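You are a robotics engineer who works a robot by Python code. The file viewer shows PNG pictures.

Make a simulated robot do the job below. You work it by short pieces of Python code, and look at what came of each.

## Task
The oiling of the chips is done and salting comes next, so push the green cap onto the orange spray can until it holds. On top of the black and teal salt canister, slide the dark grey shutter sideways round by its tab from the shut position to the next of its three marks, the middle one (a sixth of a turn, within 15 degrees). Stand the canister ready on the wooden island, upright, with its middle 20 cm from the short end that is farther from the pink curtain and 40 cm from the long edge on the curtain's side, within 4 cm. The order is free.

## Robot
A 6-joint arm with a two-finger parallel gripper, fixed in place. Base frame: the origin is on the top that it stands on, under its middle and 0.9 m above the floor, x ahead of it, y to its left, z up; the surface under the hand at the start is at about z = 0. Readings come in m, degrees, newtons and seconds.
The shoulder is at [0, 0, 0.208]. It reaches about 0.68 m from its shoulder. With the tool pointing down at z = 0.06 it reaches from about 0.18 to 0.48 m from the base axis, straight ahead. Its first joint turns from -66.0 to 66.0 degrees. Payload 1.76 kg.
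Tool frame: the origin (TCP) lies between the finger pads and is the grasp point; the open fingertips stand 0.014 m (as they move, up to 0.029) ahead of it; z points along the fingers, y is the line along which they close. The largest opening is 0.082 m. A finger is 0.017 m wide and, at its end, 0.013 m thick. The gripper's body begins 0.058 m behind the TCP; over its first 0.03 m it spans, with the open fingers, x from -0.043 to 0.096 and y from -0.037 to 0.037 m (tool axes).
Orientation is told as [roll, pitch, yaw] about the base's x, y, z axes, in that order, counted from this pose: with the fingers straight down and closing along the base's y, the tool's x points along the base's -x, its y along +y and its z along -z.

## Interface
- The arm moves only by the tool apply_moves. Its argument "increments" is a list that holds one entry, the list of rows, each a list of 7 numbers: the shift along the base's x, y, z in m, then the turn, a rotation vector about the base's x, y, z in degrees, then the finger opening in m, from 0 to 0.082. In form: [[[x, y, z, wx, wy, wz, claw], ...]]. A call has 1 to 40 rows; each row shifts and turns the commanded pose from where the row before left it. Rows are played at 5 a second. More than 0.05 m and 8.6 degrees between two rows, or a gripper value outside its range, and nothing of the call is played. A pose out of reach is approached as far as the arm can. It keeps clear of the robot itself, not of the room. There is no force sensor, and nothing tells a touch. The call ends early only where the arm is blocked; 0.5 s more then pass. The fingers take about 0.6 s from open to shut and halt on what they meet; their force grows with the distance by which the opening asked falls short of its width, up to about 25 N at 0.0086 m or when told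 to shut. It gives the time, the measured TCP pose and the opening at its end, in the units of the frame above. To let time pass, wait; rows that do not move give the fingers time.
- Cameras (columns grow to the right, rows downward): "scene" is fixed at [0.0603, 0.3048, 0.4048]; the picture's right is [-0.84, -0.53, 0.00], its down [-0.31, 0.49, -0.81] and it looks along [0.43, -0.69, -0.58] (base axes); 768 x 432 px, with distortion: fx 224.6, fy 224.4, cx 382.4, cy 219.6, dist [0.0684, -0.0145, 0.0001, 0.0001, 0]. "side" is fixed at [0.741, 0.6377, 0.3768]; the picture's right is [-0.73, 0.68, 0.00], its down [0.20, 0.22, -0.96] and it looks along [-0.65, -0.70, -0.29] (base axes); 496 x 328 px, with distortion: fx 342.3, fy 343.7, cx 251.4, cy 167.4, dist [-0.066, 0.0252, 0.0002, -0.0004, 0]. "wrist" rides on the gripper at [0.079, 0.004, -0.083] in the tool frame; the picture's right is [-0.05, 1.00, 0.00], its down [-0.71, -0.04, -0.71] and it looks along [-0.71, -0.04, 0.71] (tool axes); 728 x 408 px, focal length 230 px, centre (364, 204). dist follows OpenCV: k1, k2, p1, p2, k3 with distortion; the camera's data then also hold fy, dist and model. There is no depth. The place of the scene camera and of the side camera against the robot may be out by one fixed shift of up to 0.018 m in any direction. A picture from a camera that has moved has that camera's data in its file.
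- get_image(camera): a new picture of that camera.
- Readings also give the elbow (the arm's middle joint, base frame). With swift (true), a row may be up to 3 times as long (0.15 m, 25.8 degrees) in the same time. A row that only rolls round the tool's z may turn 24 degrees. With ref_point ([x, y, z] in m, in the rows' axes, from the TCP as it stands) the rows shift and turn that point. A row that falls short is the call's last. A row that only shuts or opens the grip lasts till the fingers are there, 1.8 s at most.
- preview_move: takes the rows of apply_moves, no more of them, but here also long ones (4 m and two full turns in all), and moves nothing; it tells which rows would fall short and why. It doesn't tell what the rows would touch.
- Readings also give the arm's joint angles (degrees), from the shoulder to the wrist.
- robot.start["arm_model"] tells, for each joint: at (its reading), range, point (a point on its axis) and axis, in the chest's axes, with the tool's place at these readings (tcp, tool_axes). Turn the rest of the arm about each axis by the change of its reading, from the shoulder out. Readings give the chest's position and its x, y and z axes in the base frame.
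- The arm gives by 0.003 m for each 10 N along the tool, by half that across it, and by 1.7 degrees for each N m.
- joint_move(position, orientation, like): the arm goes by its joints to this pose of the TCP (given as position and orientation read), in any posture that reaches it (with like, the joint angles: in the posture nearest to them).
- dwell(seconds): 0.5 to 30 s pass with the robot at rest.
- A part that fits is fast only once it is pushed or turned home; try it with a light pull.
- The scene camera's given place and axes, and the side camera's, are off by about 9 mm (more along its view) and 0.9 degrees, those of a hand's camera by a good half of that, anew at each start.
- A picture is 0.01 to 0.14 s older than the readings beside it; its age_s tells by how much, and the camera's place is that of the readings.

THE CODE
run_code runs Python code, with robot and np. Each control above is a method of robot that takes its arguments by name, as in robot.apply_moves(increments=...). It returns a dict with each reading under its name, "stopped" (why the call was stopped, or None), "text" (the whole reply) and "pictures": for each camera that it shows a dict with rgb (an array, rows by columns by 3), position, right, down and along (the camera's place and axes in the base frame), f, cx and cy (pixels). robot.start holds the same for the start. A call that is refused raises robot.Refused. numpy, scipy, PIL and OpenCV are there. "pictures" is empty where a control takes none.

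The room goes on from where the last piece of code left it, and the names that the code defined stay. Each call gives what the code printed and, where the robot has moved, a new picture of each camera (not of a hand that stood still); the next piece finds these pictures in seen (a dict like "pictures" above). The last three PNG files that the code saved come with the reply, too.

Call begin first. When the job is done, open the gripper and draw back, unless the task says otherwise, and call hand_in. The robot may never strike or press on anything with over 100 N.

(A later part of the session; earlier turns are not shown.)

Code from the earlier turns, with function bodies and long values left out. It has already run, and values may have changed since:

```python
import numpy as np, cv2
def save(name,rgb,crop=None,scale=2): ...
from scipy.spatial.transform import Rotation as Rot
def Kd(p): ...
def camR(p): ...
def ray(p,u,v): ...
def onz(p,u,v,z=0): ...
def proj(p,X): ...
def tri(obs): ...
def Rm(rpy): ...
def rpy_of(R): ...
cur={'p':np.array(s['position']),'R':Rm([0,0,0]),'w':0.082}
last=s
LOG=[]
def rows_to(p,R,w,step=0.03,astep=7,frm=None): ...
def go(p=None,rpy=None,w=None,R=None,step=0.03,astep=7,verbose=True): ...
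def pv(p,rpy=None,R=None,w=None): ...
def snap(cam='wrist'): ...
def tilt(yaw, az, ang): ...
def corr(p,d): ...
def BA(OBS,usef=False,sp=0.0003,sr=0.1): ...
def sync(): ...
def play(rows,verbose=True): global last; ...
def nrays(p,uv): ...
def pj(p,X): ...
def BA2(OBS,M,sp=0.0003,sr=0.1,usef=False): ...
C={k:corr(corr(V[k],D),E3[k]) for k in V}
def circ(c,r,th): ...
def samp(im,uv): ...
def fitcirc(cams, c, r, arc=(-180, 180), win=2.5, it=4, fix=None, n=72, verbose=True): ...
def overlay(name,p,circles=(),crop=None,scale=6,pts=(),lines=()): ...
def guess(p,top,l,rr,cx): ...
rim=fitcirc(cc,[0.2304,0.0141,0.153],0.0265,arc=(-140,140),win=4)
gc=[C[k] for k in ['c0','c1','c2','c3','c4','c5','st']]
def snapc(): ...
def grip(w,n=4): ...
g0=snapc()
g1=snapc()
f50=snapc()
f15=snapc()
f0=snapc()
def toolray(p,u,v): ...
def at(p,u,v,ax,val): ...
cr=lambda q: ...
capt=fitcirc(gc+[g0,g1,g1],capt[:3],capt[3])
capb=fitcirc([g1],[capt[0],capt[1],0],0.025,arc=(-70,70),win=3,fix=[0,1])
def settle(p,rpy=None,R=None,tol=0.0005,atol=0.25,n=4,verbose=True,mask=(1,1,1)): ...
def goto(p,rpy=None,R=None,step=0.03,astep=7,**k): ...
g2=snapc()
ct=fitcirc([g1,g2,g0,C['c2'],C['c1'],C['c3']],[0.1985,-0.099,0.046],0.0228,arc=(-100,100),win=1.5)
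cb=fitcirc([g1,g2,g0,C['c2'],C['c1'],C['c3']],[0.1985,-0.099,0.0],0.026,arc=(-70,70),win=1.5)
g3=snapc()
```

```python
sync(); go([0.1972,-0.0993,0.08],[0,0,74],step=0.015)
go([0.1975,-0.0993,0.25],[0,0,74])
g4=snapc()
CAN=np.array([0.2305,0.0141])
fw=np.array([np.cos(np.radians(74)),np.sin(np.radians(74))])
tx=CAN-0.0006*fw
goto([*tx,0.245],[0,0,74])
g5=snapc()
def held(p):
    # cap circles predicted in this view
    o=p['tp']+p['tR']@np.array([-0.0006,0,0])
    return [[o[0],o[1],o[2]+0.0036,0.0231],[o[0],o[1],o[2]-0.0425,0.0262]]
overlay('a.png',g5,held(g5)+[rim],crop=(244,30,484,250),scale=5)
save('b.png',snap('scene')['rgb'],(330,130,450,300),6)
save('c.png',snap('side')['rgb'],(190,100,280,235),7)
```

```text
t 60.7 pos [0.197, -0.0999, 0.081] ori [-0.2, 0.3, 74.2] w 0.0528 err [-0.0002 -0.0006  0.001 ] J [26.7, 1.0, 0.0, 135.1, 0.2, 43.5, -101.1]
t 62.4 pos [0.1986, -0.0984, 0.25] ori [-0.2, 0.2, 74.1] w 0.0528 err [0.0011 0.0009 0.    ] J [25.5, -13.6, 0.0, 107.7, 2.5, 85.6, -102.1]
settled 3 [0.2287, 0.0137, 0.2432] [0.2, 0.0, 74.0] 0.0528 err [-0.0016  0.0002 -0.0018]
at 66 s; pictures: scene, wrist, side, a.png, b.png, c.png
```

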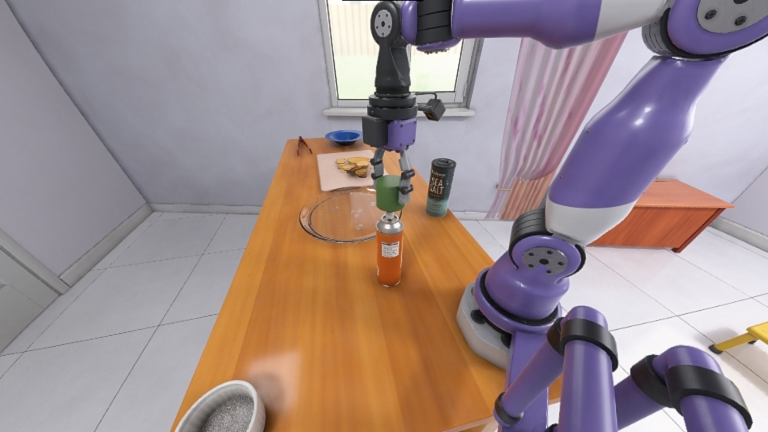

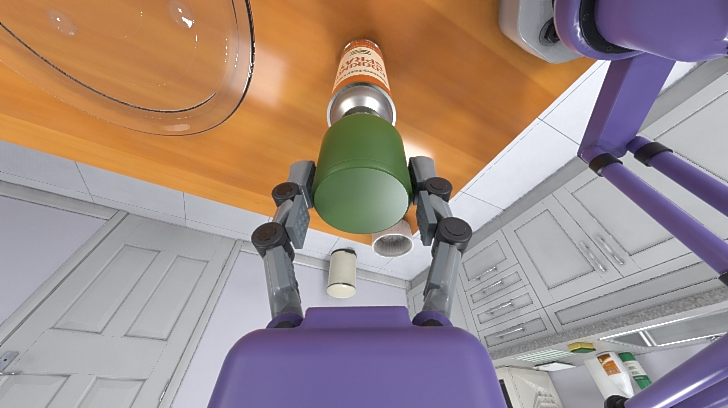

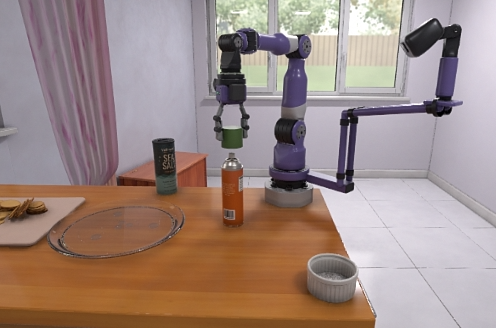

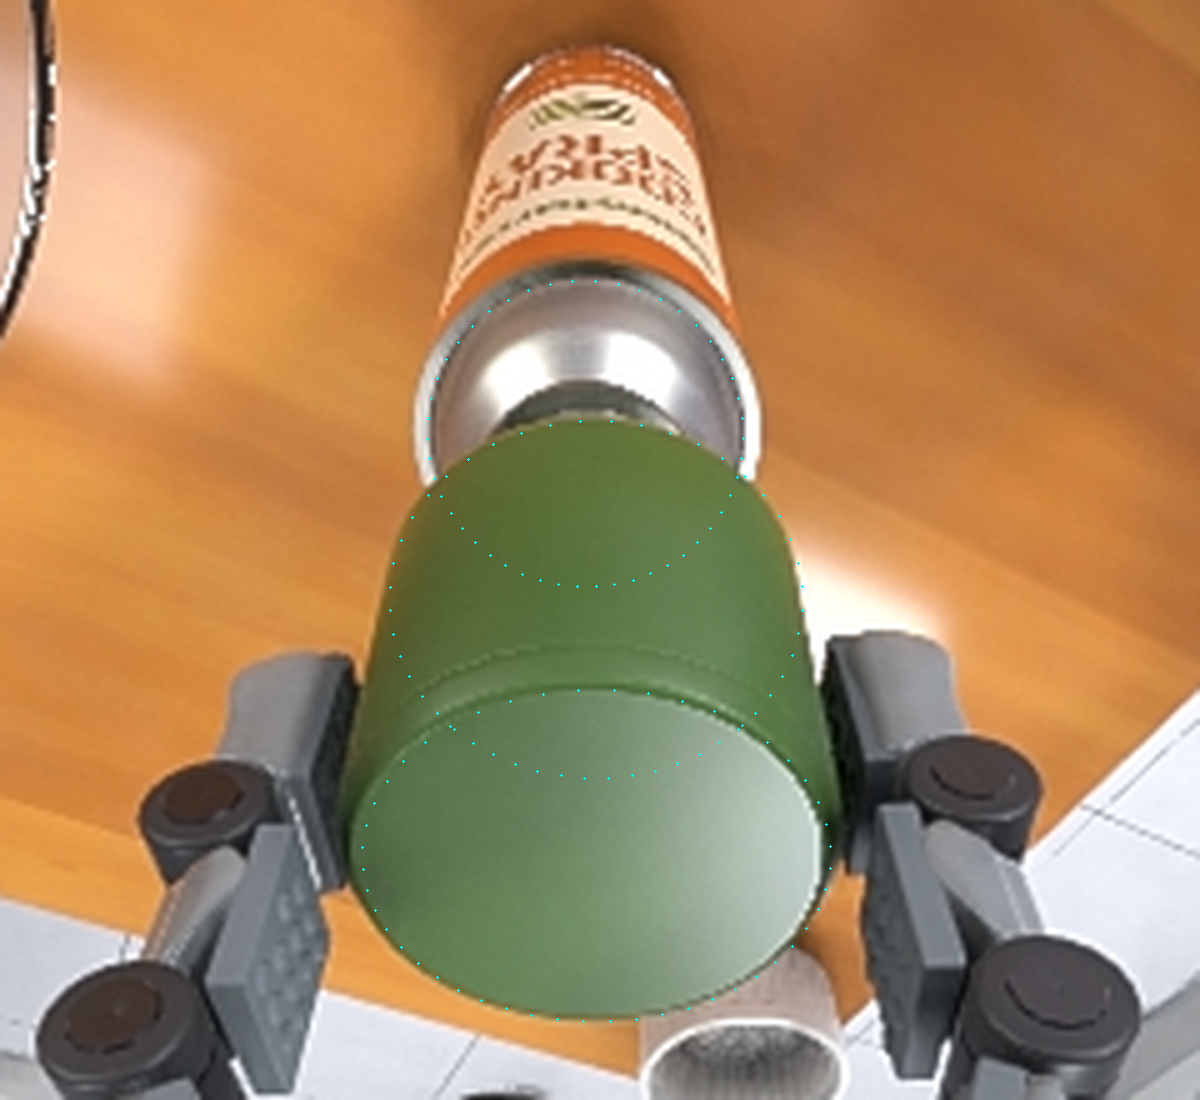

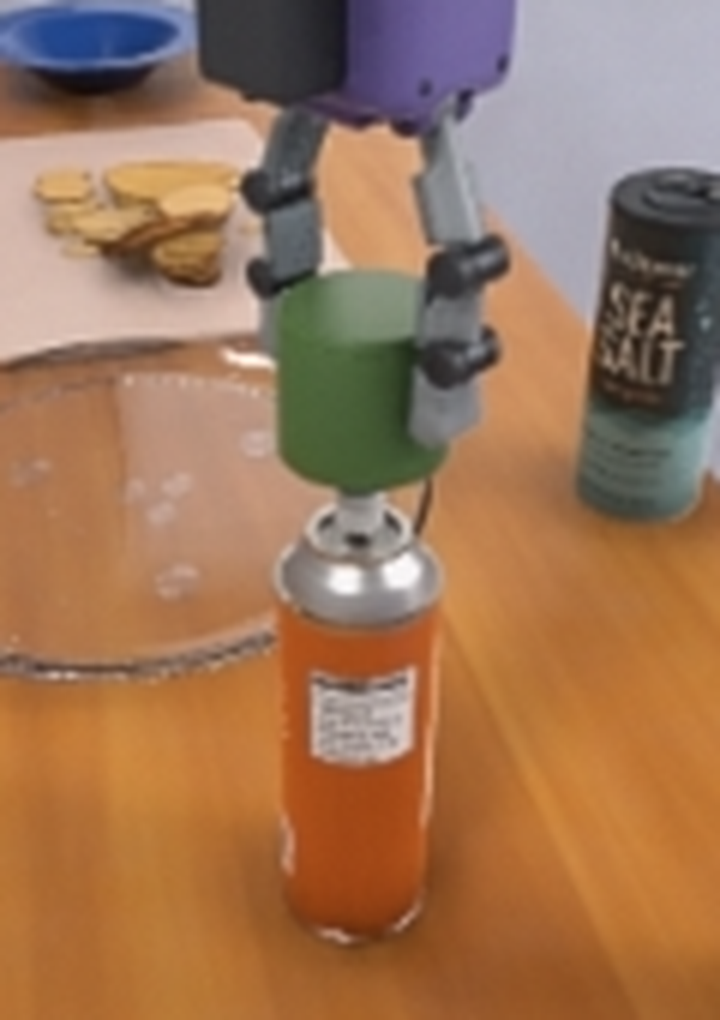

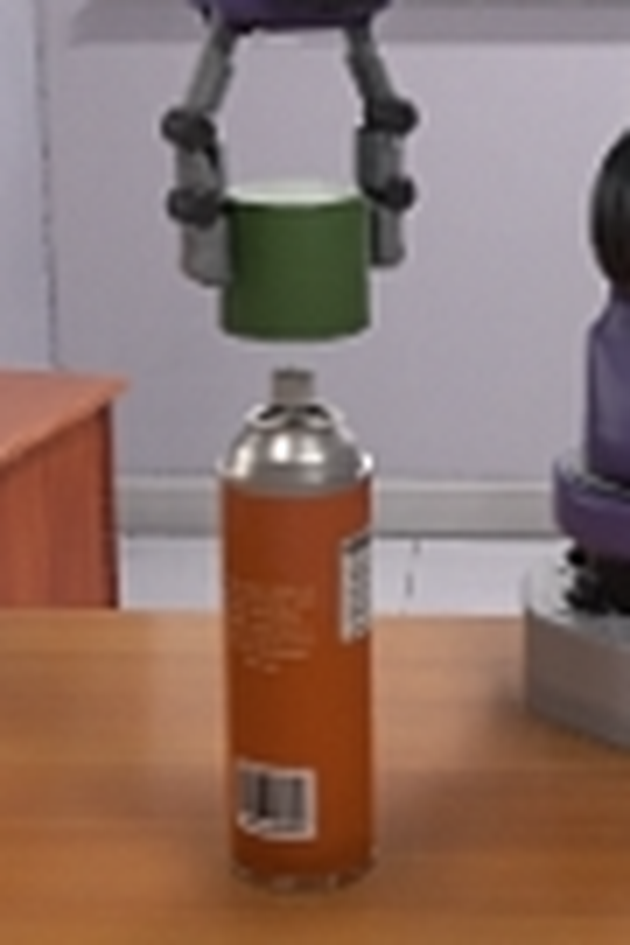

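```python
T=np.array([0.2298,0.0137]); RT=Rm([0,0,74])
def stepz(dz,T=None,RT=None,gain=0.6,verbose=True,w=None):
    e=(np.array(T)-np.array(last['position'])[:2])*gain if T is not None else np.zeros(2)
    rv=Rot.from_matrix(RT@Rm(last['orientation']).T).as_rotvec(degrees=True)*gain if RT is not None else np.zeros(3)
    r=play([[e[0],e[1],dz,*rv,cur['w'] if w is None else w]],False)
    if verbose: print(r['t'],r['position'],r['orientation'],r['width'],'cmd',cur['p'])
    return r
sync()
for i in range(7): stepz(-0.0054,T,RT)
g6=snapc()
overlay('a.png',g6,held(g6)+[rim],crop=(244,30,484,250),scale=5)
save('b.png',snap('scene')['rgb'],(350,160,430,260),10)
save('c.png',snap('side')['rgb'],(200,110,265,190),12)
```

```text
66.7 [0.2302, 0.0149, 0.239] [0.2, 0.0, 74.0] 0.0528 cmd [0.2294 0.0137 0.2378]
67.4 [0.2289, 0.0133, 0.2341] [-0.2, 0.0, 74.1] 0.0528 cmd [0.2291 0.013  0.2324]
67.9 [0.2291, 0.0147, 0.2288] [-0.1, -0.1, 74.1] 0.0528 cmd [0.2297 0.0132 0.227 ]
68.5 [0.2296, 0.0122, 0.2239] [-0.1, -0.1, 74.1] 0.0528 cmd [0.2301 0.0126 0.2216]
69.2 [0.23, 0.0125, 0.217] [-0.1, 0.0, 74.1] 0.0528 cmd [0.2302 0.0135 0.2162]
69.8 [0.2306, 0.0138, 0.212] [0.0, 0.2, 73.6] 0.0528 cmd [0.2301 0.0142 0.2108]
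70.4 [0.2298, 0.0139, 0.2069] [0.1, 0.2, 73.6] 0.0528 cmd [0.2296 0.0142 0.2054]
at 70 s; pictures: scene, wrist, side, a.png, b.png, c.png
```

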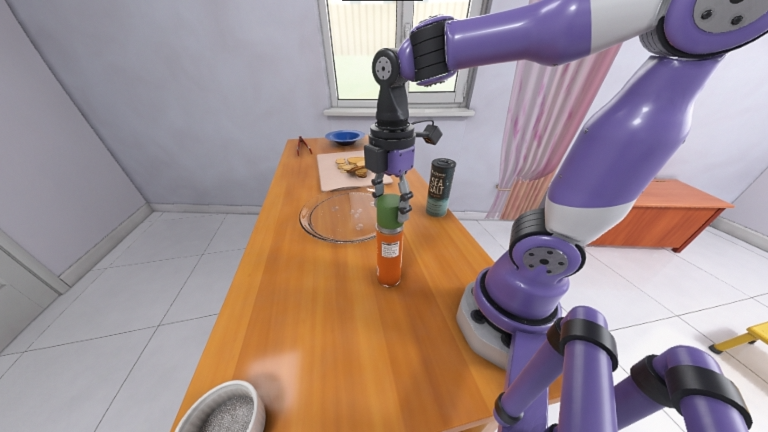

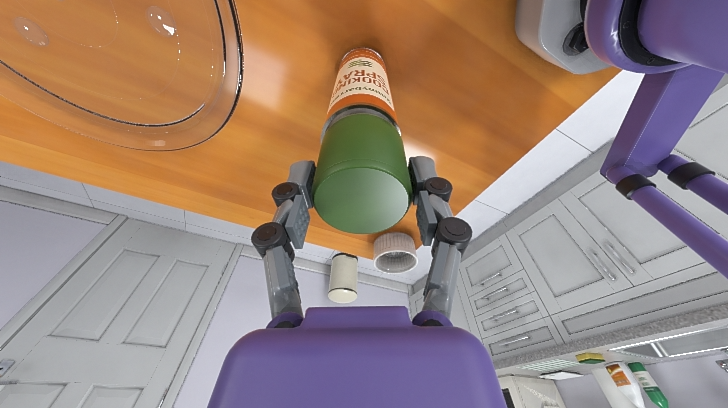

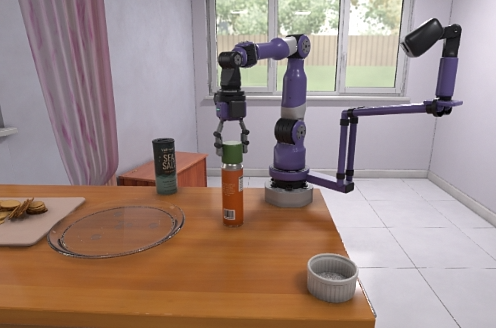

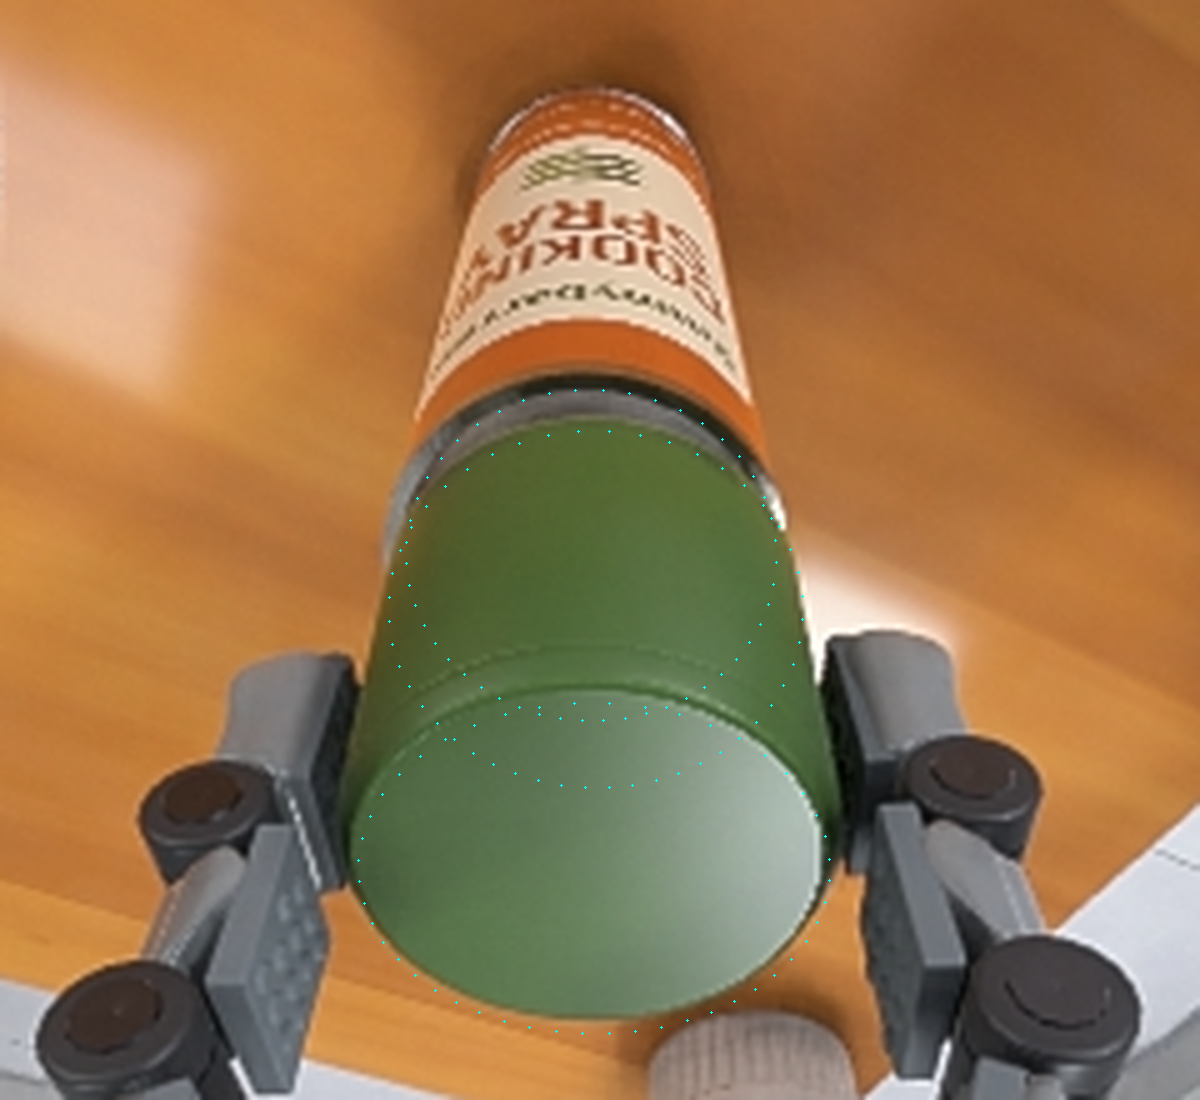

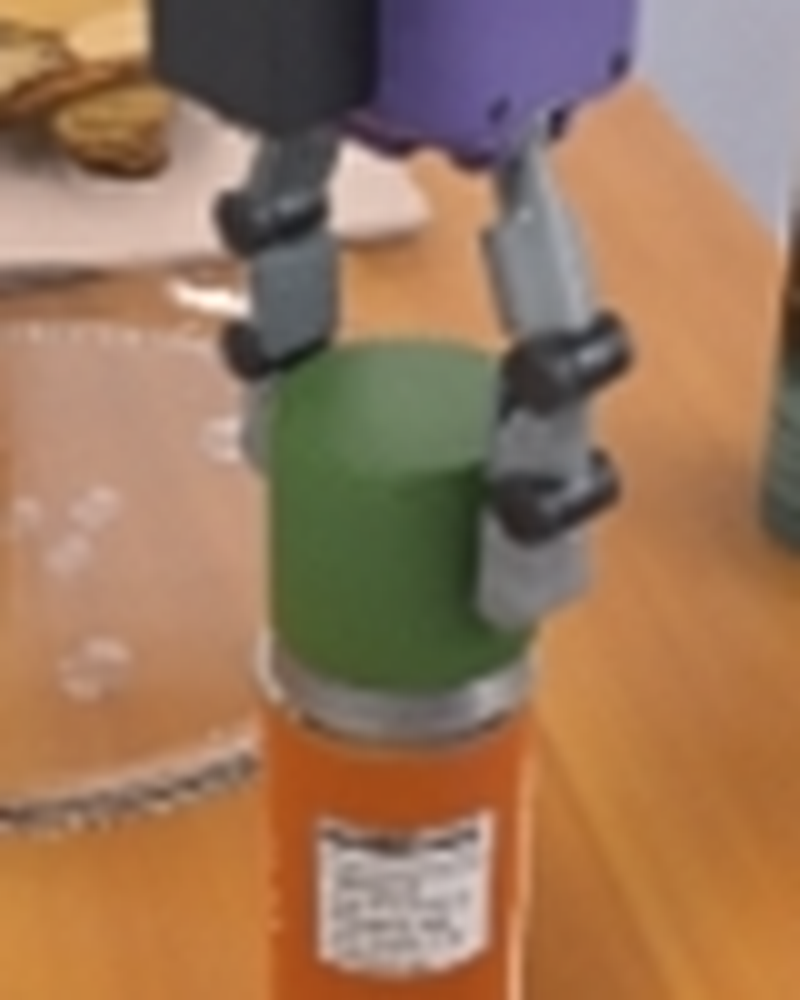

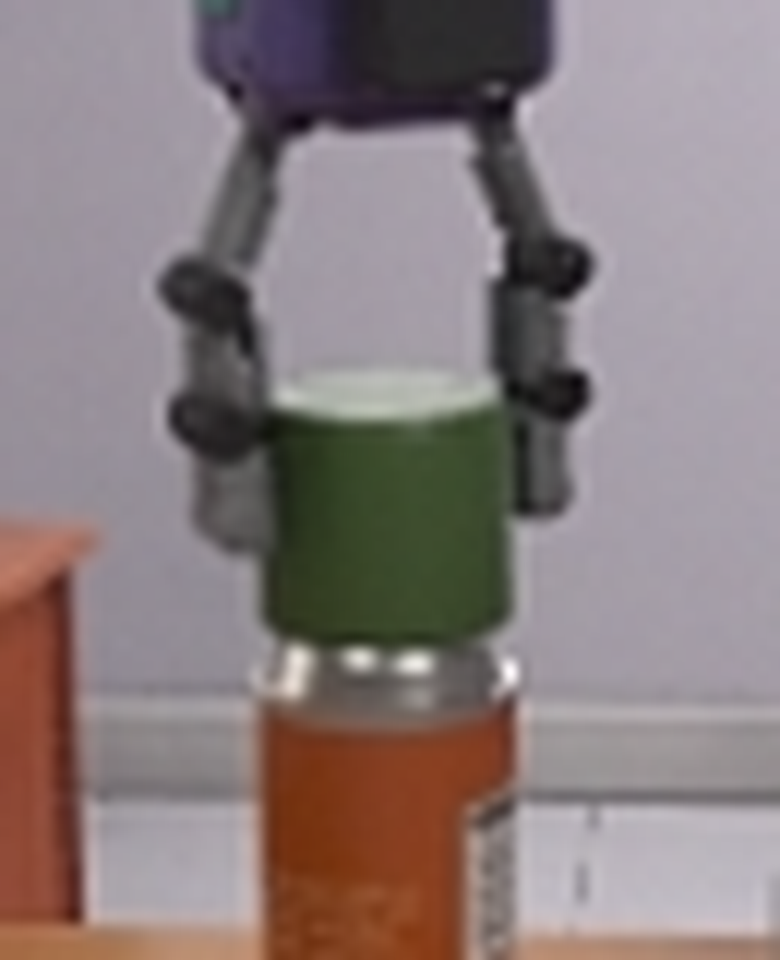

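```python
r=robot.get_image(camera='wrist'); print([k for k in r], r['text'])
r=robot.dwell(seconds=0.5); print(r['text']); last=r
p=snap(); print(p['position'],g6['position'],p['tR'].T@(p['position']-p['tp']))
```

```text
['stopped', 'text', 'taken', 'pictures'] taken
t: 70.9
position: [0.2298, 0.014, 0.2072]
orientation: [0.1, 0.2, 73.6]
width: 0.0528
joint angles: [-3.7, -10.5, 0.0, 114.9, 0.7, 75.8, -70.6]
elbow: [-0.0166, 0.0005, 0.4391]
chest position: [0.0001, 0.0001, 0.2069]
chest axes: [[1.0, 0.0, 0.0], [0.0, 1.0, 0.0], [0.0, 0.0, 1.0]]
[ 0.2038 -0.0615  0.2899] [ 0.2027 -0.0628  0.2898] [ 0.0801  0.0038 -0.0824]
at 71 s; pictures: scene, wrist, side
```

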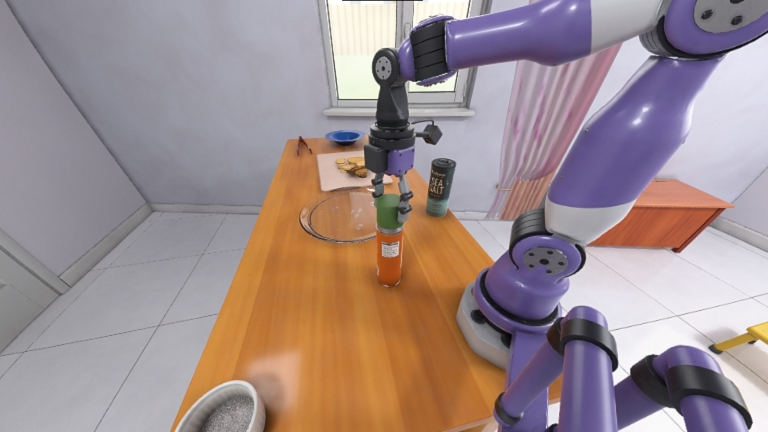

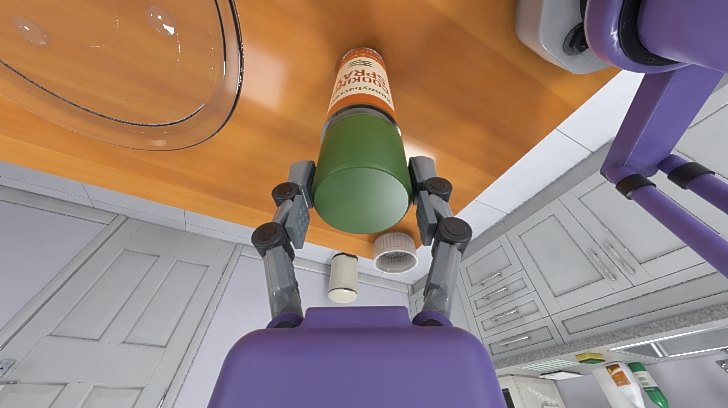

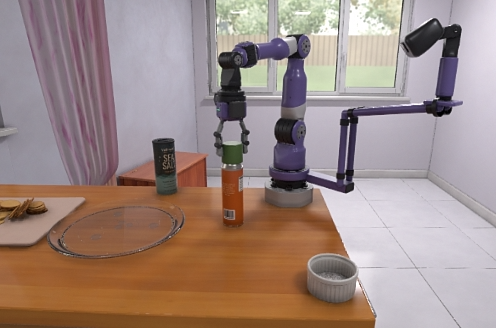

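```python
A=np.array([np.r_[p['tR'].T@(p['position']-p['tp']),Rot.from_matrix(p['tR'].T@camR(p).T).as_rotvec(degrees=True)] for p in LOG if p['cam']=='wrist'])
print(A.mean(0),A.std(0)); print(A[-10:])
g6=snapc()
a=fitcirc([g6],rim[:3],rim[3],arc=(-60,60),fix=[2,3],win=1.2)
b=fitcirc([g6],[0.2305,0.0141,0.2072-0.0425],0.0262,arc=(-65,65),fix=[2,3],win=2)
c=fitcirc([g6],[0.2305,0.0141,0.2072+0.0036],0.0231,arc=(-100,100),fix=[2,3],win=2)
```

```text
[  0.0793   0.0042  -0.0824 -34.4612 -36.3447  87.77  ] [0.0007 0.0006 0.0007 0.0917 0.0823 0.0843]
[[  0.0786   0.004   -0.0818 -34.4186 -36.3219  87.9258]
 [  0.0787   0.004   -0.0816 -34.4773 -36.4095  87.8947]
 [  0.0787   0.004   -0.0816 -34.4773 -36.4095  87.8947]
 [  0.0787   0.004   -0.0816 -34.4773 -36.4095  87.8947]
 [  0.0791   0.0049  -0.083  -34.4312 -36.5257  87.8775]
 [  0.0791   0.0049  -0.0831 -34.4488 -36.4515  87.7946]
 [  0.0792   0.0041  -0.0815 -34.3773 -36.3427  87.6938]
 [  0.0795   0.0035  -0.0838 -34.49   -36.2282  87.8396]
 [  0.08     0.0038  -0.0824 -34.4315 -36.3015  87.6633]
 [  0.0801   0.0038  -0.0824 -34.4324 -36.3113  87.6534]]
circle [0.2312 0.0137 0.1509 0.0249] n 68 med 0.1
circle [0.23   0.0132 0.1647 0.0262] n 63 med 0.2
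circle [0.2302 0.0129 0.2108 0.0231] n 67 med 0.22
at 71 s; pictures: none, as the robot has not moved
```

```python
def mv(dx=0,dy=0,dz=0,rz=0,n=1,z=1,w=None):
    w=cur['w'] if w is None else w
    r=play([[dx/n,dy/n,dz/n,0,0,rz/n,w]]*n+[[0,0,0,0,0,0,w]]*z,False)
    print(r['t'],r['position'],r['orientation'],r['width'],'cmd',cur['p'],'d',np.round((np.array(r['position'])-cur['p'])*1000,1))
    return r
mv(0.001,0.0004,-0.003)
mv(dz=-0.003)
g7=snapc()
zc=last['position'][2]
a=fitcirc([g7],rim[:3],0.0272,arc=(-60,60),fix=[2,3],win=1.2)
b=fitcirc([g7],[0.2305,0.0141,zc-0.0425],0.0262,arc=(-65,65),fix=[2,3],win=1.5)
mv(dz=-0.002); mv(dz=-0.002); mv(dz=-0.002)
g8=snapc()
save('a.png',g8['rgb'],(284,60,444,240),6)
save('b.png',snap('scene')['rgb'],(350,160,430,260),10)
save('c.png',snap('side')['rgb'],(200,110,265,190),12)
```

```text
71.3 [0.2307, 0.0151, 0.2049] [0.1, 0.2, 73.6] 0.0528 cmd [0.2306 0.0146 0.2024] d [0.1 0.5 2.5]
71.8 [0.2318, 0.0129, 0.2013] [0.1, 0.2, 73.6] 0.0528 cmd [0.2306 0.0146 0.1994] d [ 1.2 -1.7  1.9]
circle [0.2309 0.0133 0.1509 0.0272] n 72 med 0.1
circle [0.2321 0.013  0.1588 0.0262] n 62 med 0.21
72.6 [0.2301, 0.0143, 0.2012] [0.1, 0.2, 73.6] 0.0528 cmd [0.2306 0.0146 0.1974] d [-0.5 -0.3  3.8]
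73.0 [0.2311, 0.0144, 0.1976] [0.1, 0.2, 73.6] 0.0528 cmd [0.2306 0.0146 0.1954] d [ 0.5 -0.2  2.2]
73.5 [0.2307, 0.0148, 0.1964] [0.1, 0.2, 73.6] 0.0528 cmd [0.2306 0.0146 0.1934] d [0.1 0.2 3. ]
at 74 s; pictures: scene, wrist, side, a.png, b.png, c.png
```

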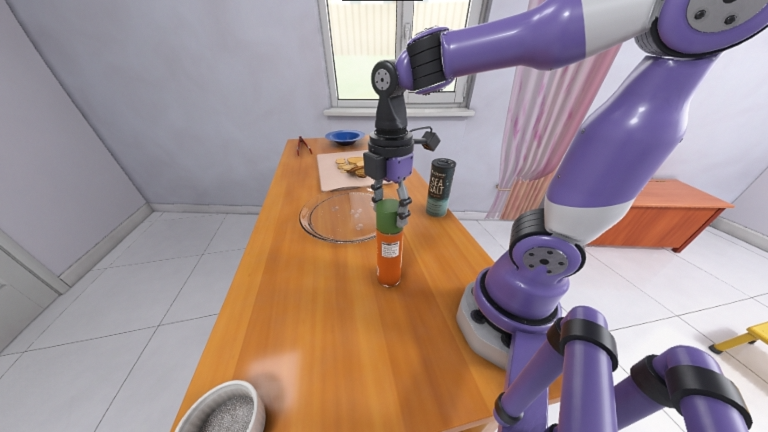

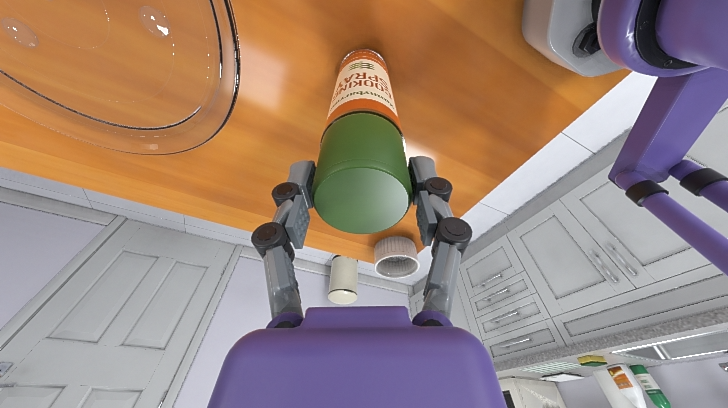

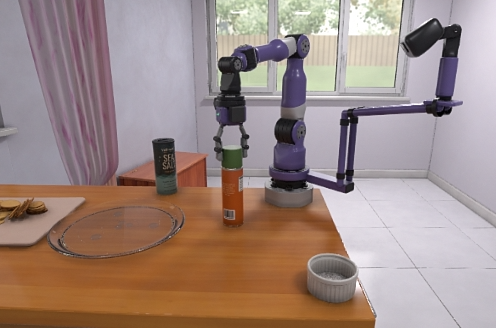

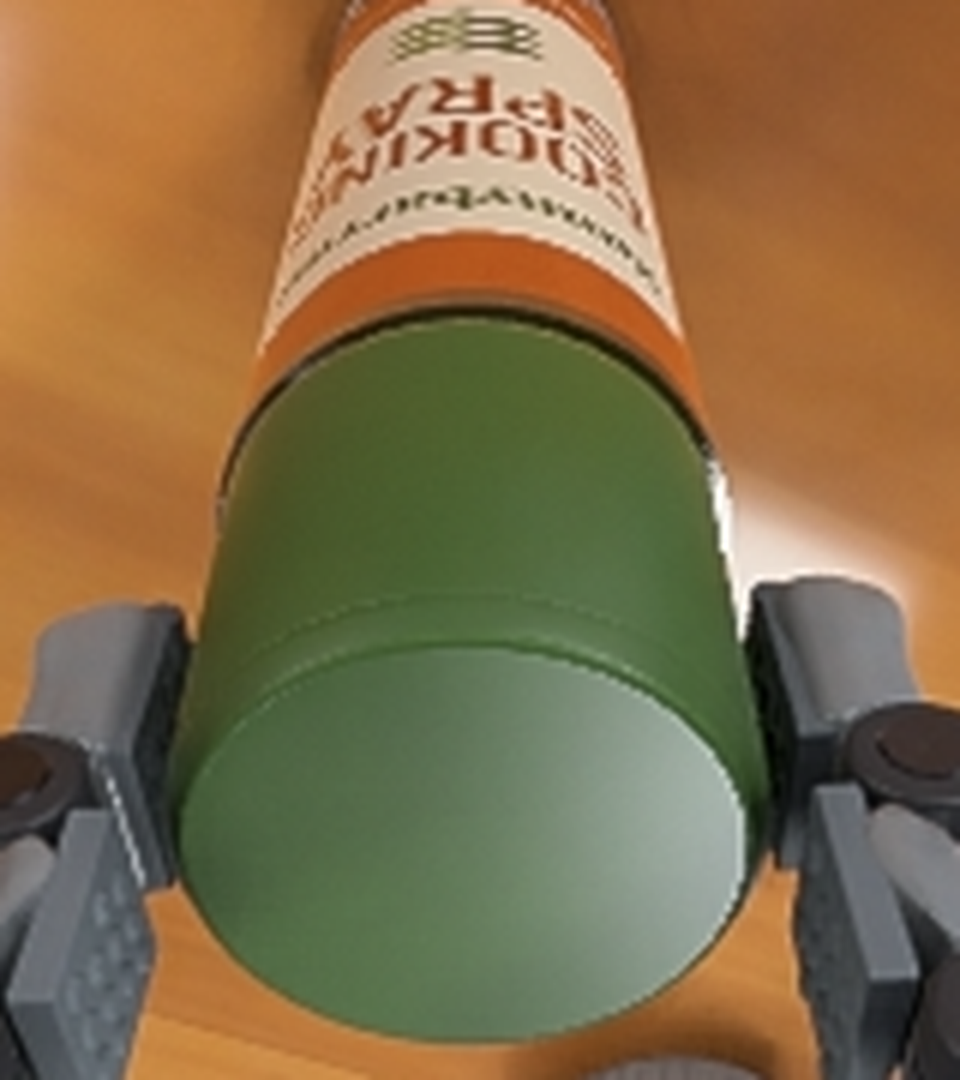

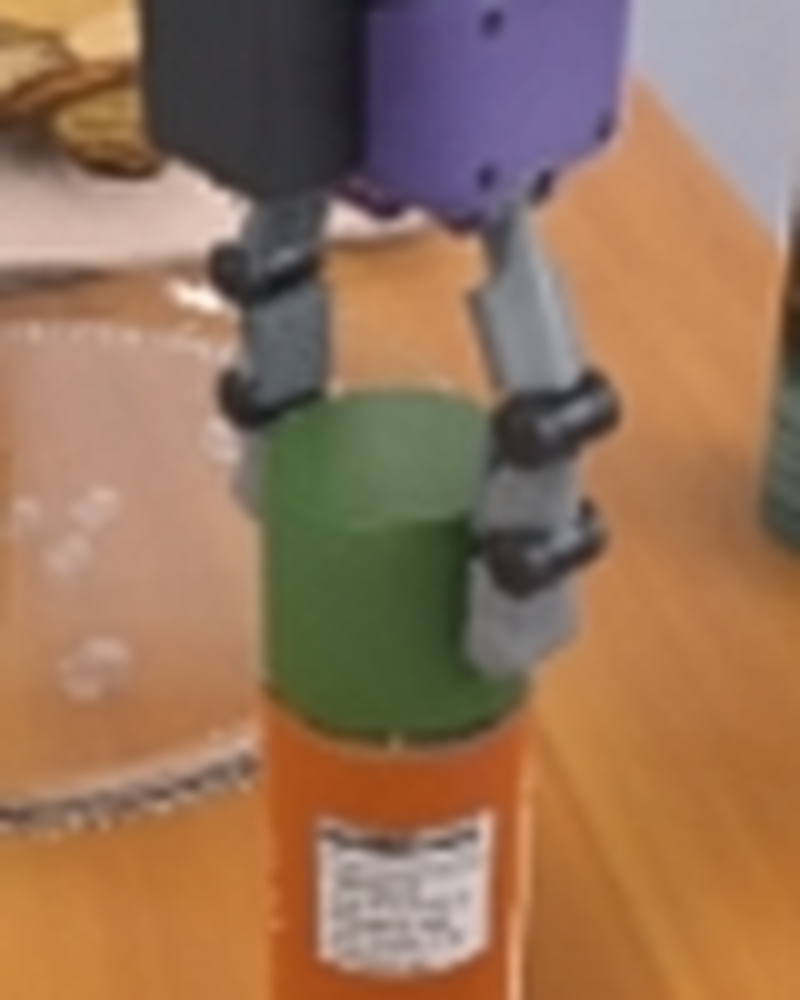

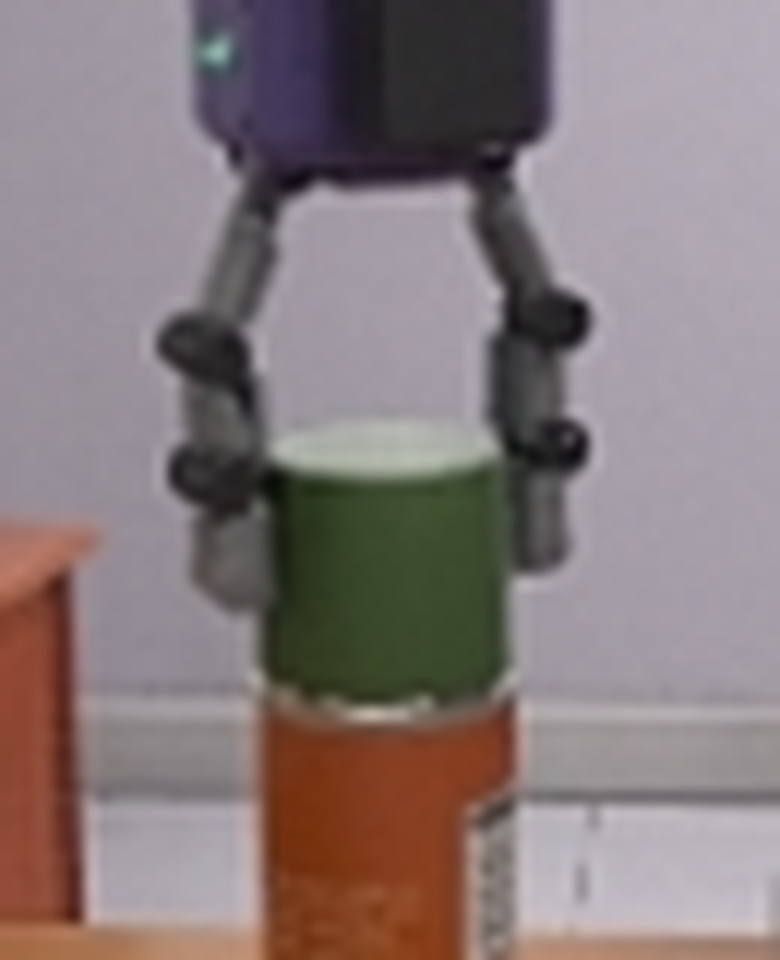

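```python
def gray(p): return cv2.cvtColor(p['rgb'],cv2.COLOR_RGB2GRAY).astype(np.float32)
def shift(a,b,box):
    x0,y0,x1,y1=box; t=gray(a)[y0:y1,x0:x1]; m=12
    s_=gray(b)[y0-m:y1+m,x0-m:x1+m]
    t=cv2.resize(t,None,fx=5,fy=5,interpolation=cv2.INTER_CUBIC); s_=cv2.resize(s_,None,fx=5,fy=5,interpolation=cv2.INTER_CUBIC)
    r=cv2.matchTemplate(s_,t,cv2.TM_CCOEFF_NORMED); j=np.unravel_index(r.argmax(),r.shape)
    return (round(j[1]/5-m,1),round(j[0]/5-m,1))
PR=[]
for i in range(7):
    mv(dz=-0.0015,z=2); g=snapc(); PR.append(g)
    print('   label',shift(g8,g,(342,82,385,104)),'cap',shift(g8,g,(335,215,390,238)),'ramekin',shift(g8,g,(385,245,425,282)),'camz',g['position'][2])
save('a.png',g['rgb'],(284,60,444,240),6)
save('b.png',snap('scene')['rgb'],(350,160,430,260),10)
save('c.png',snap('side')['rgb'],(200,110,265,190),12)
```

```text
74.6 [0.2309, 0.0136, 0.1955] [0.1, 0.0, 74.3] 0.0528 cmd [0.2306 0.0146 0.1919] d [ 0.3 -1.   3.6]
   label (np.float64(0.4), np.float64(0.2)) cap (np.float64(-0.2), np.float64(0.0)) ramekin (np.float64(-1.4), np.float64(-0.2)) camz 0.27656389391419095
75.3 [0.231, 0.0136, 0.1955] [0.2, -0.1, 73.9] 0.0528 cmd [0.2306 0.0146 0.1904] d [ 0.4 -1.   5.1]
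   label (np.float64(0.4), np.float64(0.2)) cap (np.float64(-0.2), np.float64(0.0)) ramekin (np.float64(-1.0), np.float64(-0.4)) camz 0.276463105309846
76.0 [0.2311, 0.0134, 0.1954] [0.2, -0.1, 73.9] 0.0528 cmd [0.2306 0.0146 0.1889] d [ 0.5 -1.2  6.5]
   label (np.float64(0.4), np.float64(0.2)) cap (np.float64(-0.2), np.float64(0.0)) ramekin (np.float64(-1.0), np.float64(-0.4)) camz 0.2764637144875555
76.7 [0.2312, 0.0134, 0.1952] [0.1, 0.0, 73.9] 0.0528 cmd [0.2306 0.0146 0.1874] d [ 0.6 -1.2  7.8]
   label (np.float64(0.6), np.float64(0.4)) cap (np.float64(-0.2), np.float64(0.4)) ramekin (np.float64(-0.8), np.float64(-0.2)) camz 0.2768619226457873
77.4 [0.2302, 0.0138, 0.1937] [0.1, 0.0, 73.9] 0.0528 cmd [0.2306 0.0146 0.1859] d [-0.4 -0.8  7.8]
   label (np.float64(0.6), np.float64(0.8)) cap (np.float64(-0.4), np.float64(1.4)) ramekin (np.float64(-0.6), np.float64(0.2)) camz 0.2758595129459281
78.1 [0.2307, 0.0144, 0.1917] [0.1, 0.0, 73.9] 0.0528 cmd [0.2306 0.0146 0.1844] d [ 0.1 -0.2  7.3]
   label (np.float64(0.6), np.float64(1.4)) cap (np.float64(-1.0), np.float64(3.4)) ramekin (np.float64(-0.4), np.float64(0.8)) camz 0.2742613134680778
78.8 [0.2315, 0.013, 0.1914] [-0.2, -0.2, 74.0] 0.0528 cmd [0.2306 0.0146 0.1829] d [ 0.9 -1.6  8.5]
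   label (np.float64(0.6), np.float64(2.2)) cap (np.float64(-1.8), np.float64(5.2)) ramekin (np.float64(-0.4), np.float64(1.2)) camz 0.27215592210871725
at 79 s; pictures: scene, wrist, side, a.png, b.png, c.png
```

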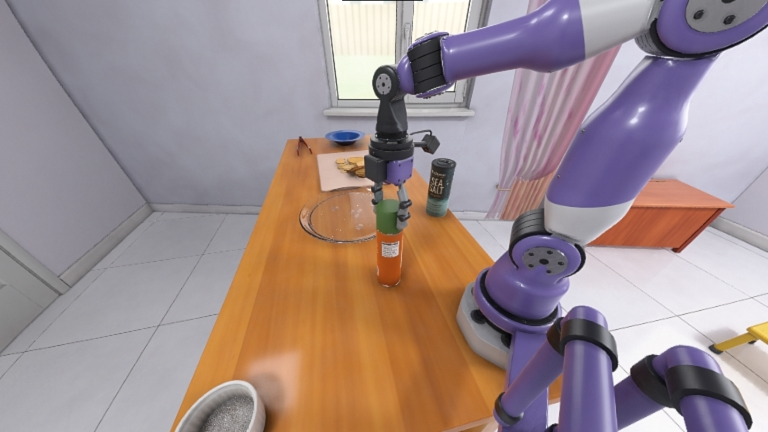

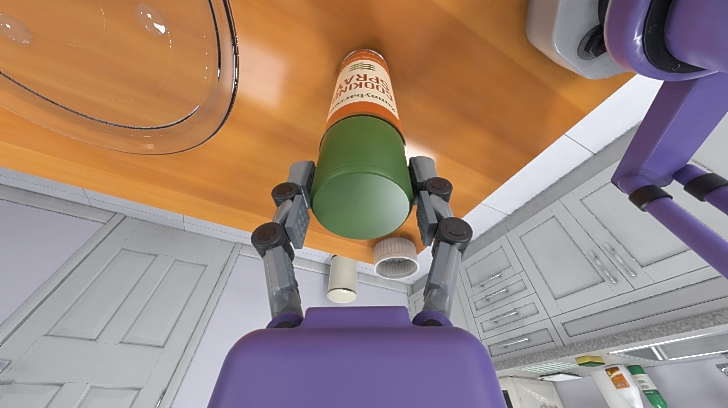

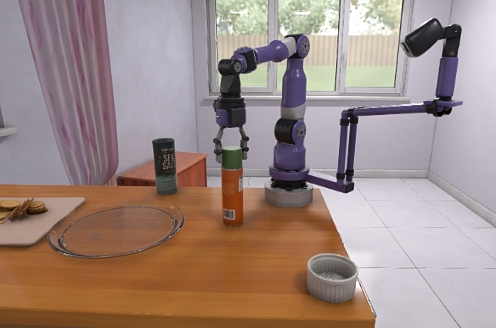

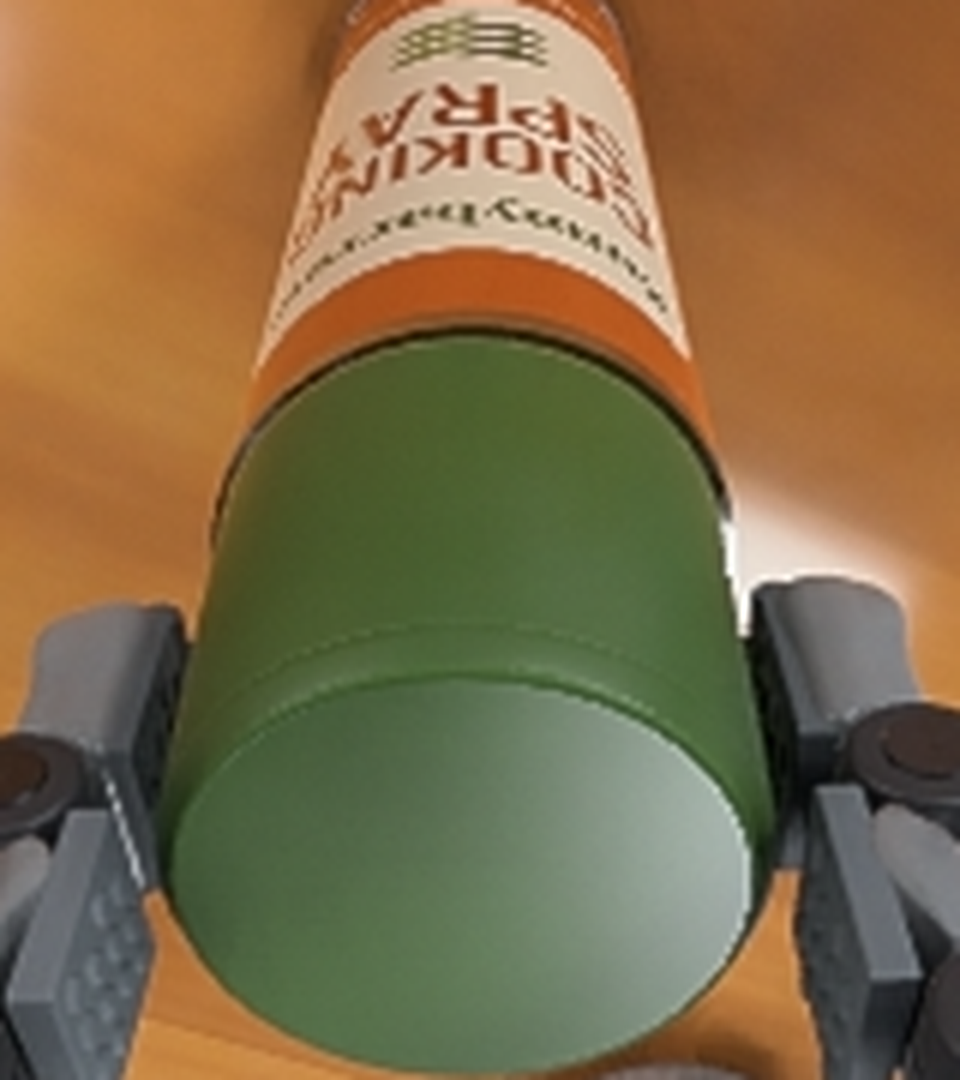

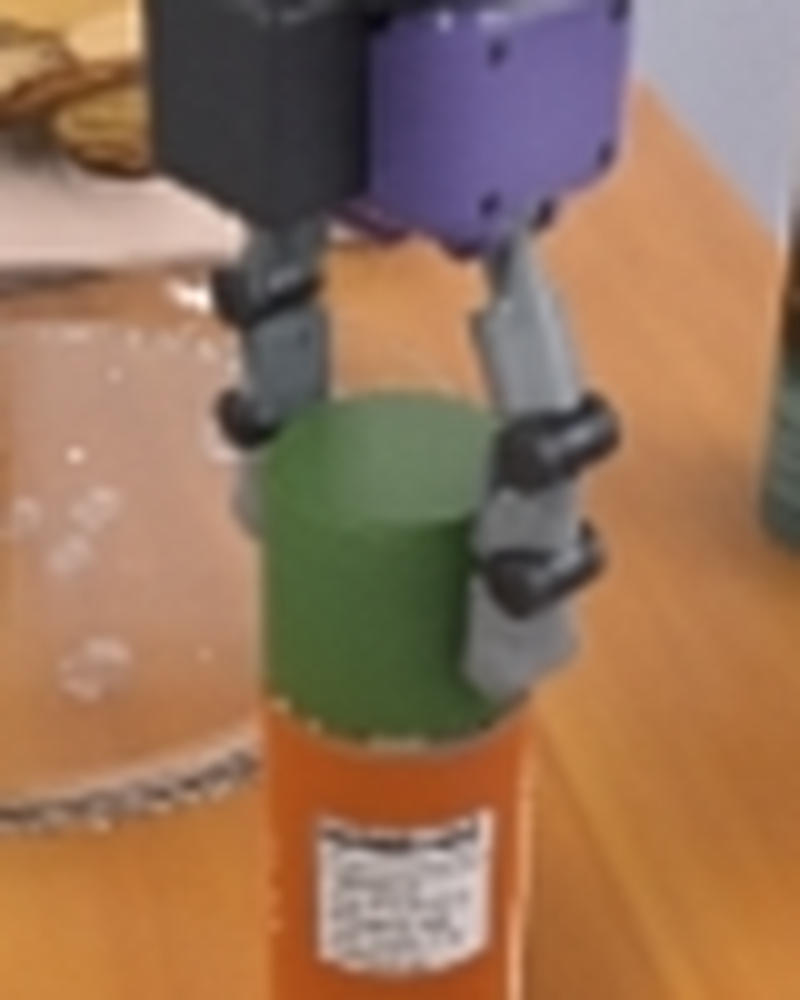

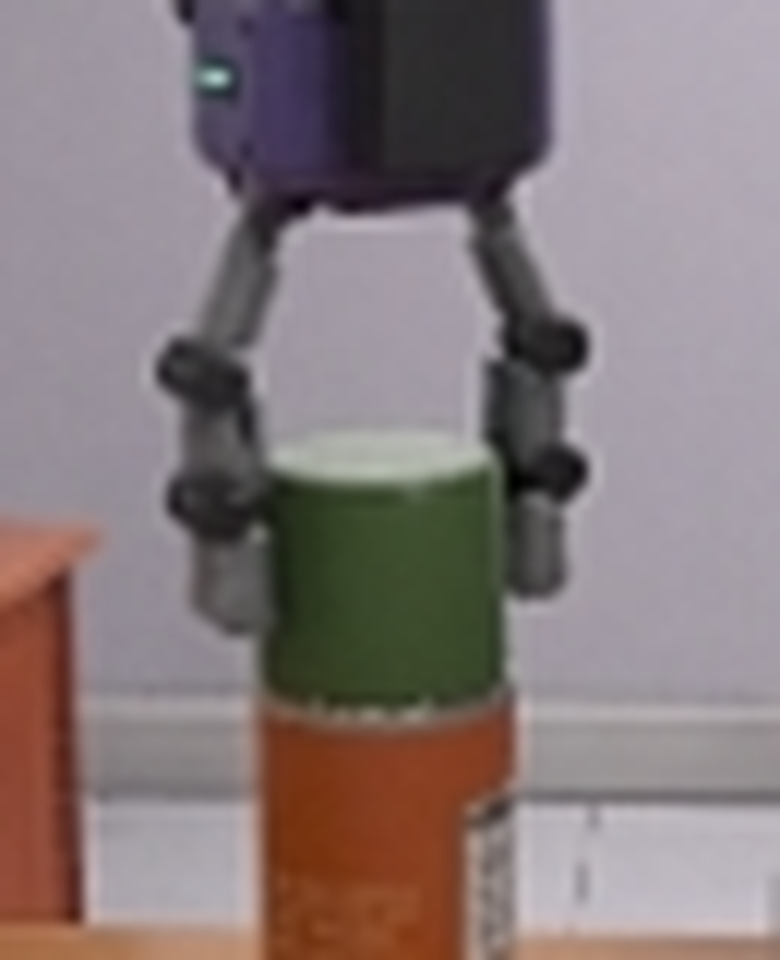

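```python
mv(dz=0.005,z=2)
mv(w=0.082,z=4)
mv(dz=0.055,n=4,z=2)
h0=snapc(); hs0=snap('scene'); hd0=snap('side')
mv(w=0.0,z=5)
h1=snapc()
top0=fitcirc([h0],[0.2305,0.0141,0.1985],0.0231,arc=(-100,100),fix=[0,1],win=2)
overlay('a.png',h0,[top0])
save('b.png',hs0['rgb'],(350,160,430,260),10)
save('c.png',hd0['rgb'],(200,110,265,190),12)
```

```text
79.5 [0.2305, 0.0147, 0.1915] [0.0, 0.2, 74.0] 0.0528 cmd [0.2306 0.0146 0.1879] d [-0.1  0.1  3.6]
81.3 [0.2317, 0.0158, 0.1893] [0.0, 0.2, 74.0] 0.0819 cmd [0.2306 0.0146 0.1879] d [1.1 1.2 1.4]
82.8 [0.2298, 0.0165, 0.2444] [0.0, 0.2, 74.0] 0.0819 cmd [0.2306 0.0146 0.2429] d [-0.8  1.9  1.5]
85.0 [0.2298, 0.0166, 0.2444] [0.0, 0.2, 74.0] 0.0 cmd [0.2306 0.0146 0.2429] d [-0.8  2.   1.5]
circle [0.2305 0.0141 0.2015 0.0247] n 54 med 0.56
at 85 s; pictures: scene, wrist, side, a.png, b.png, c.png
```

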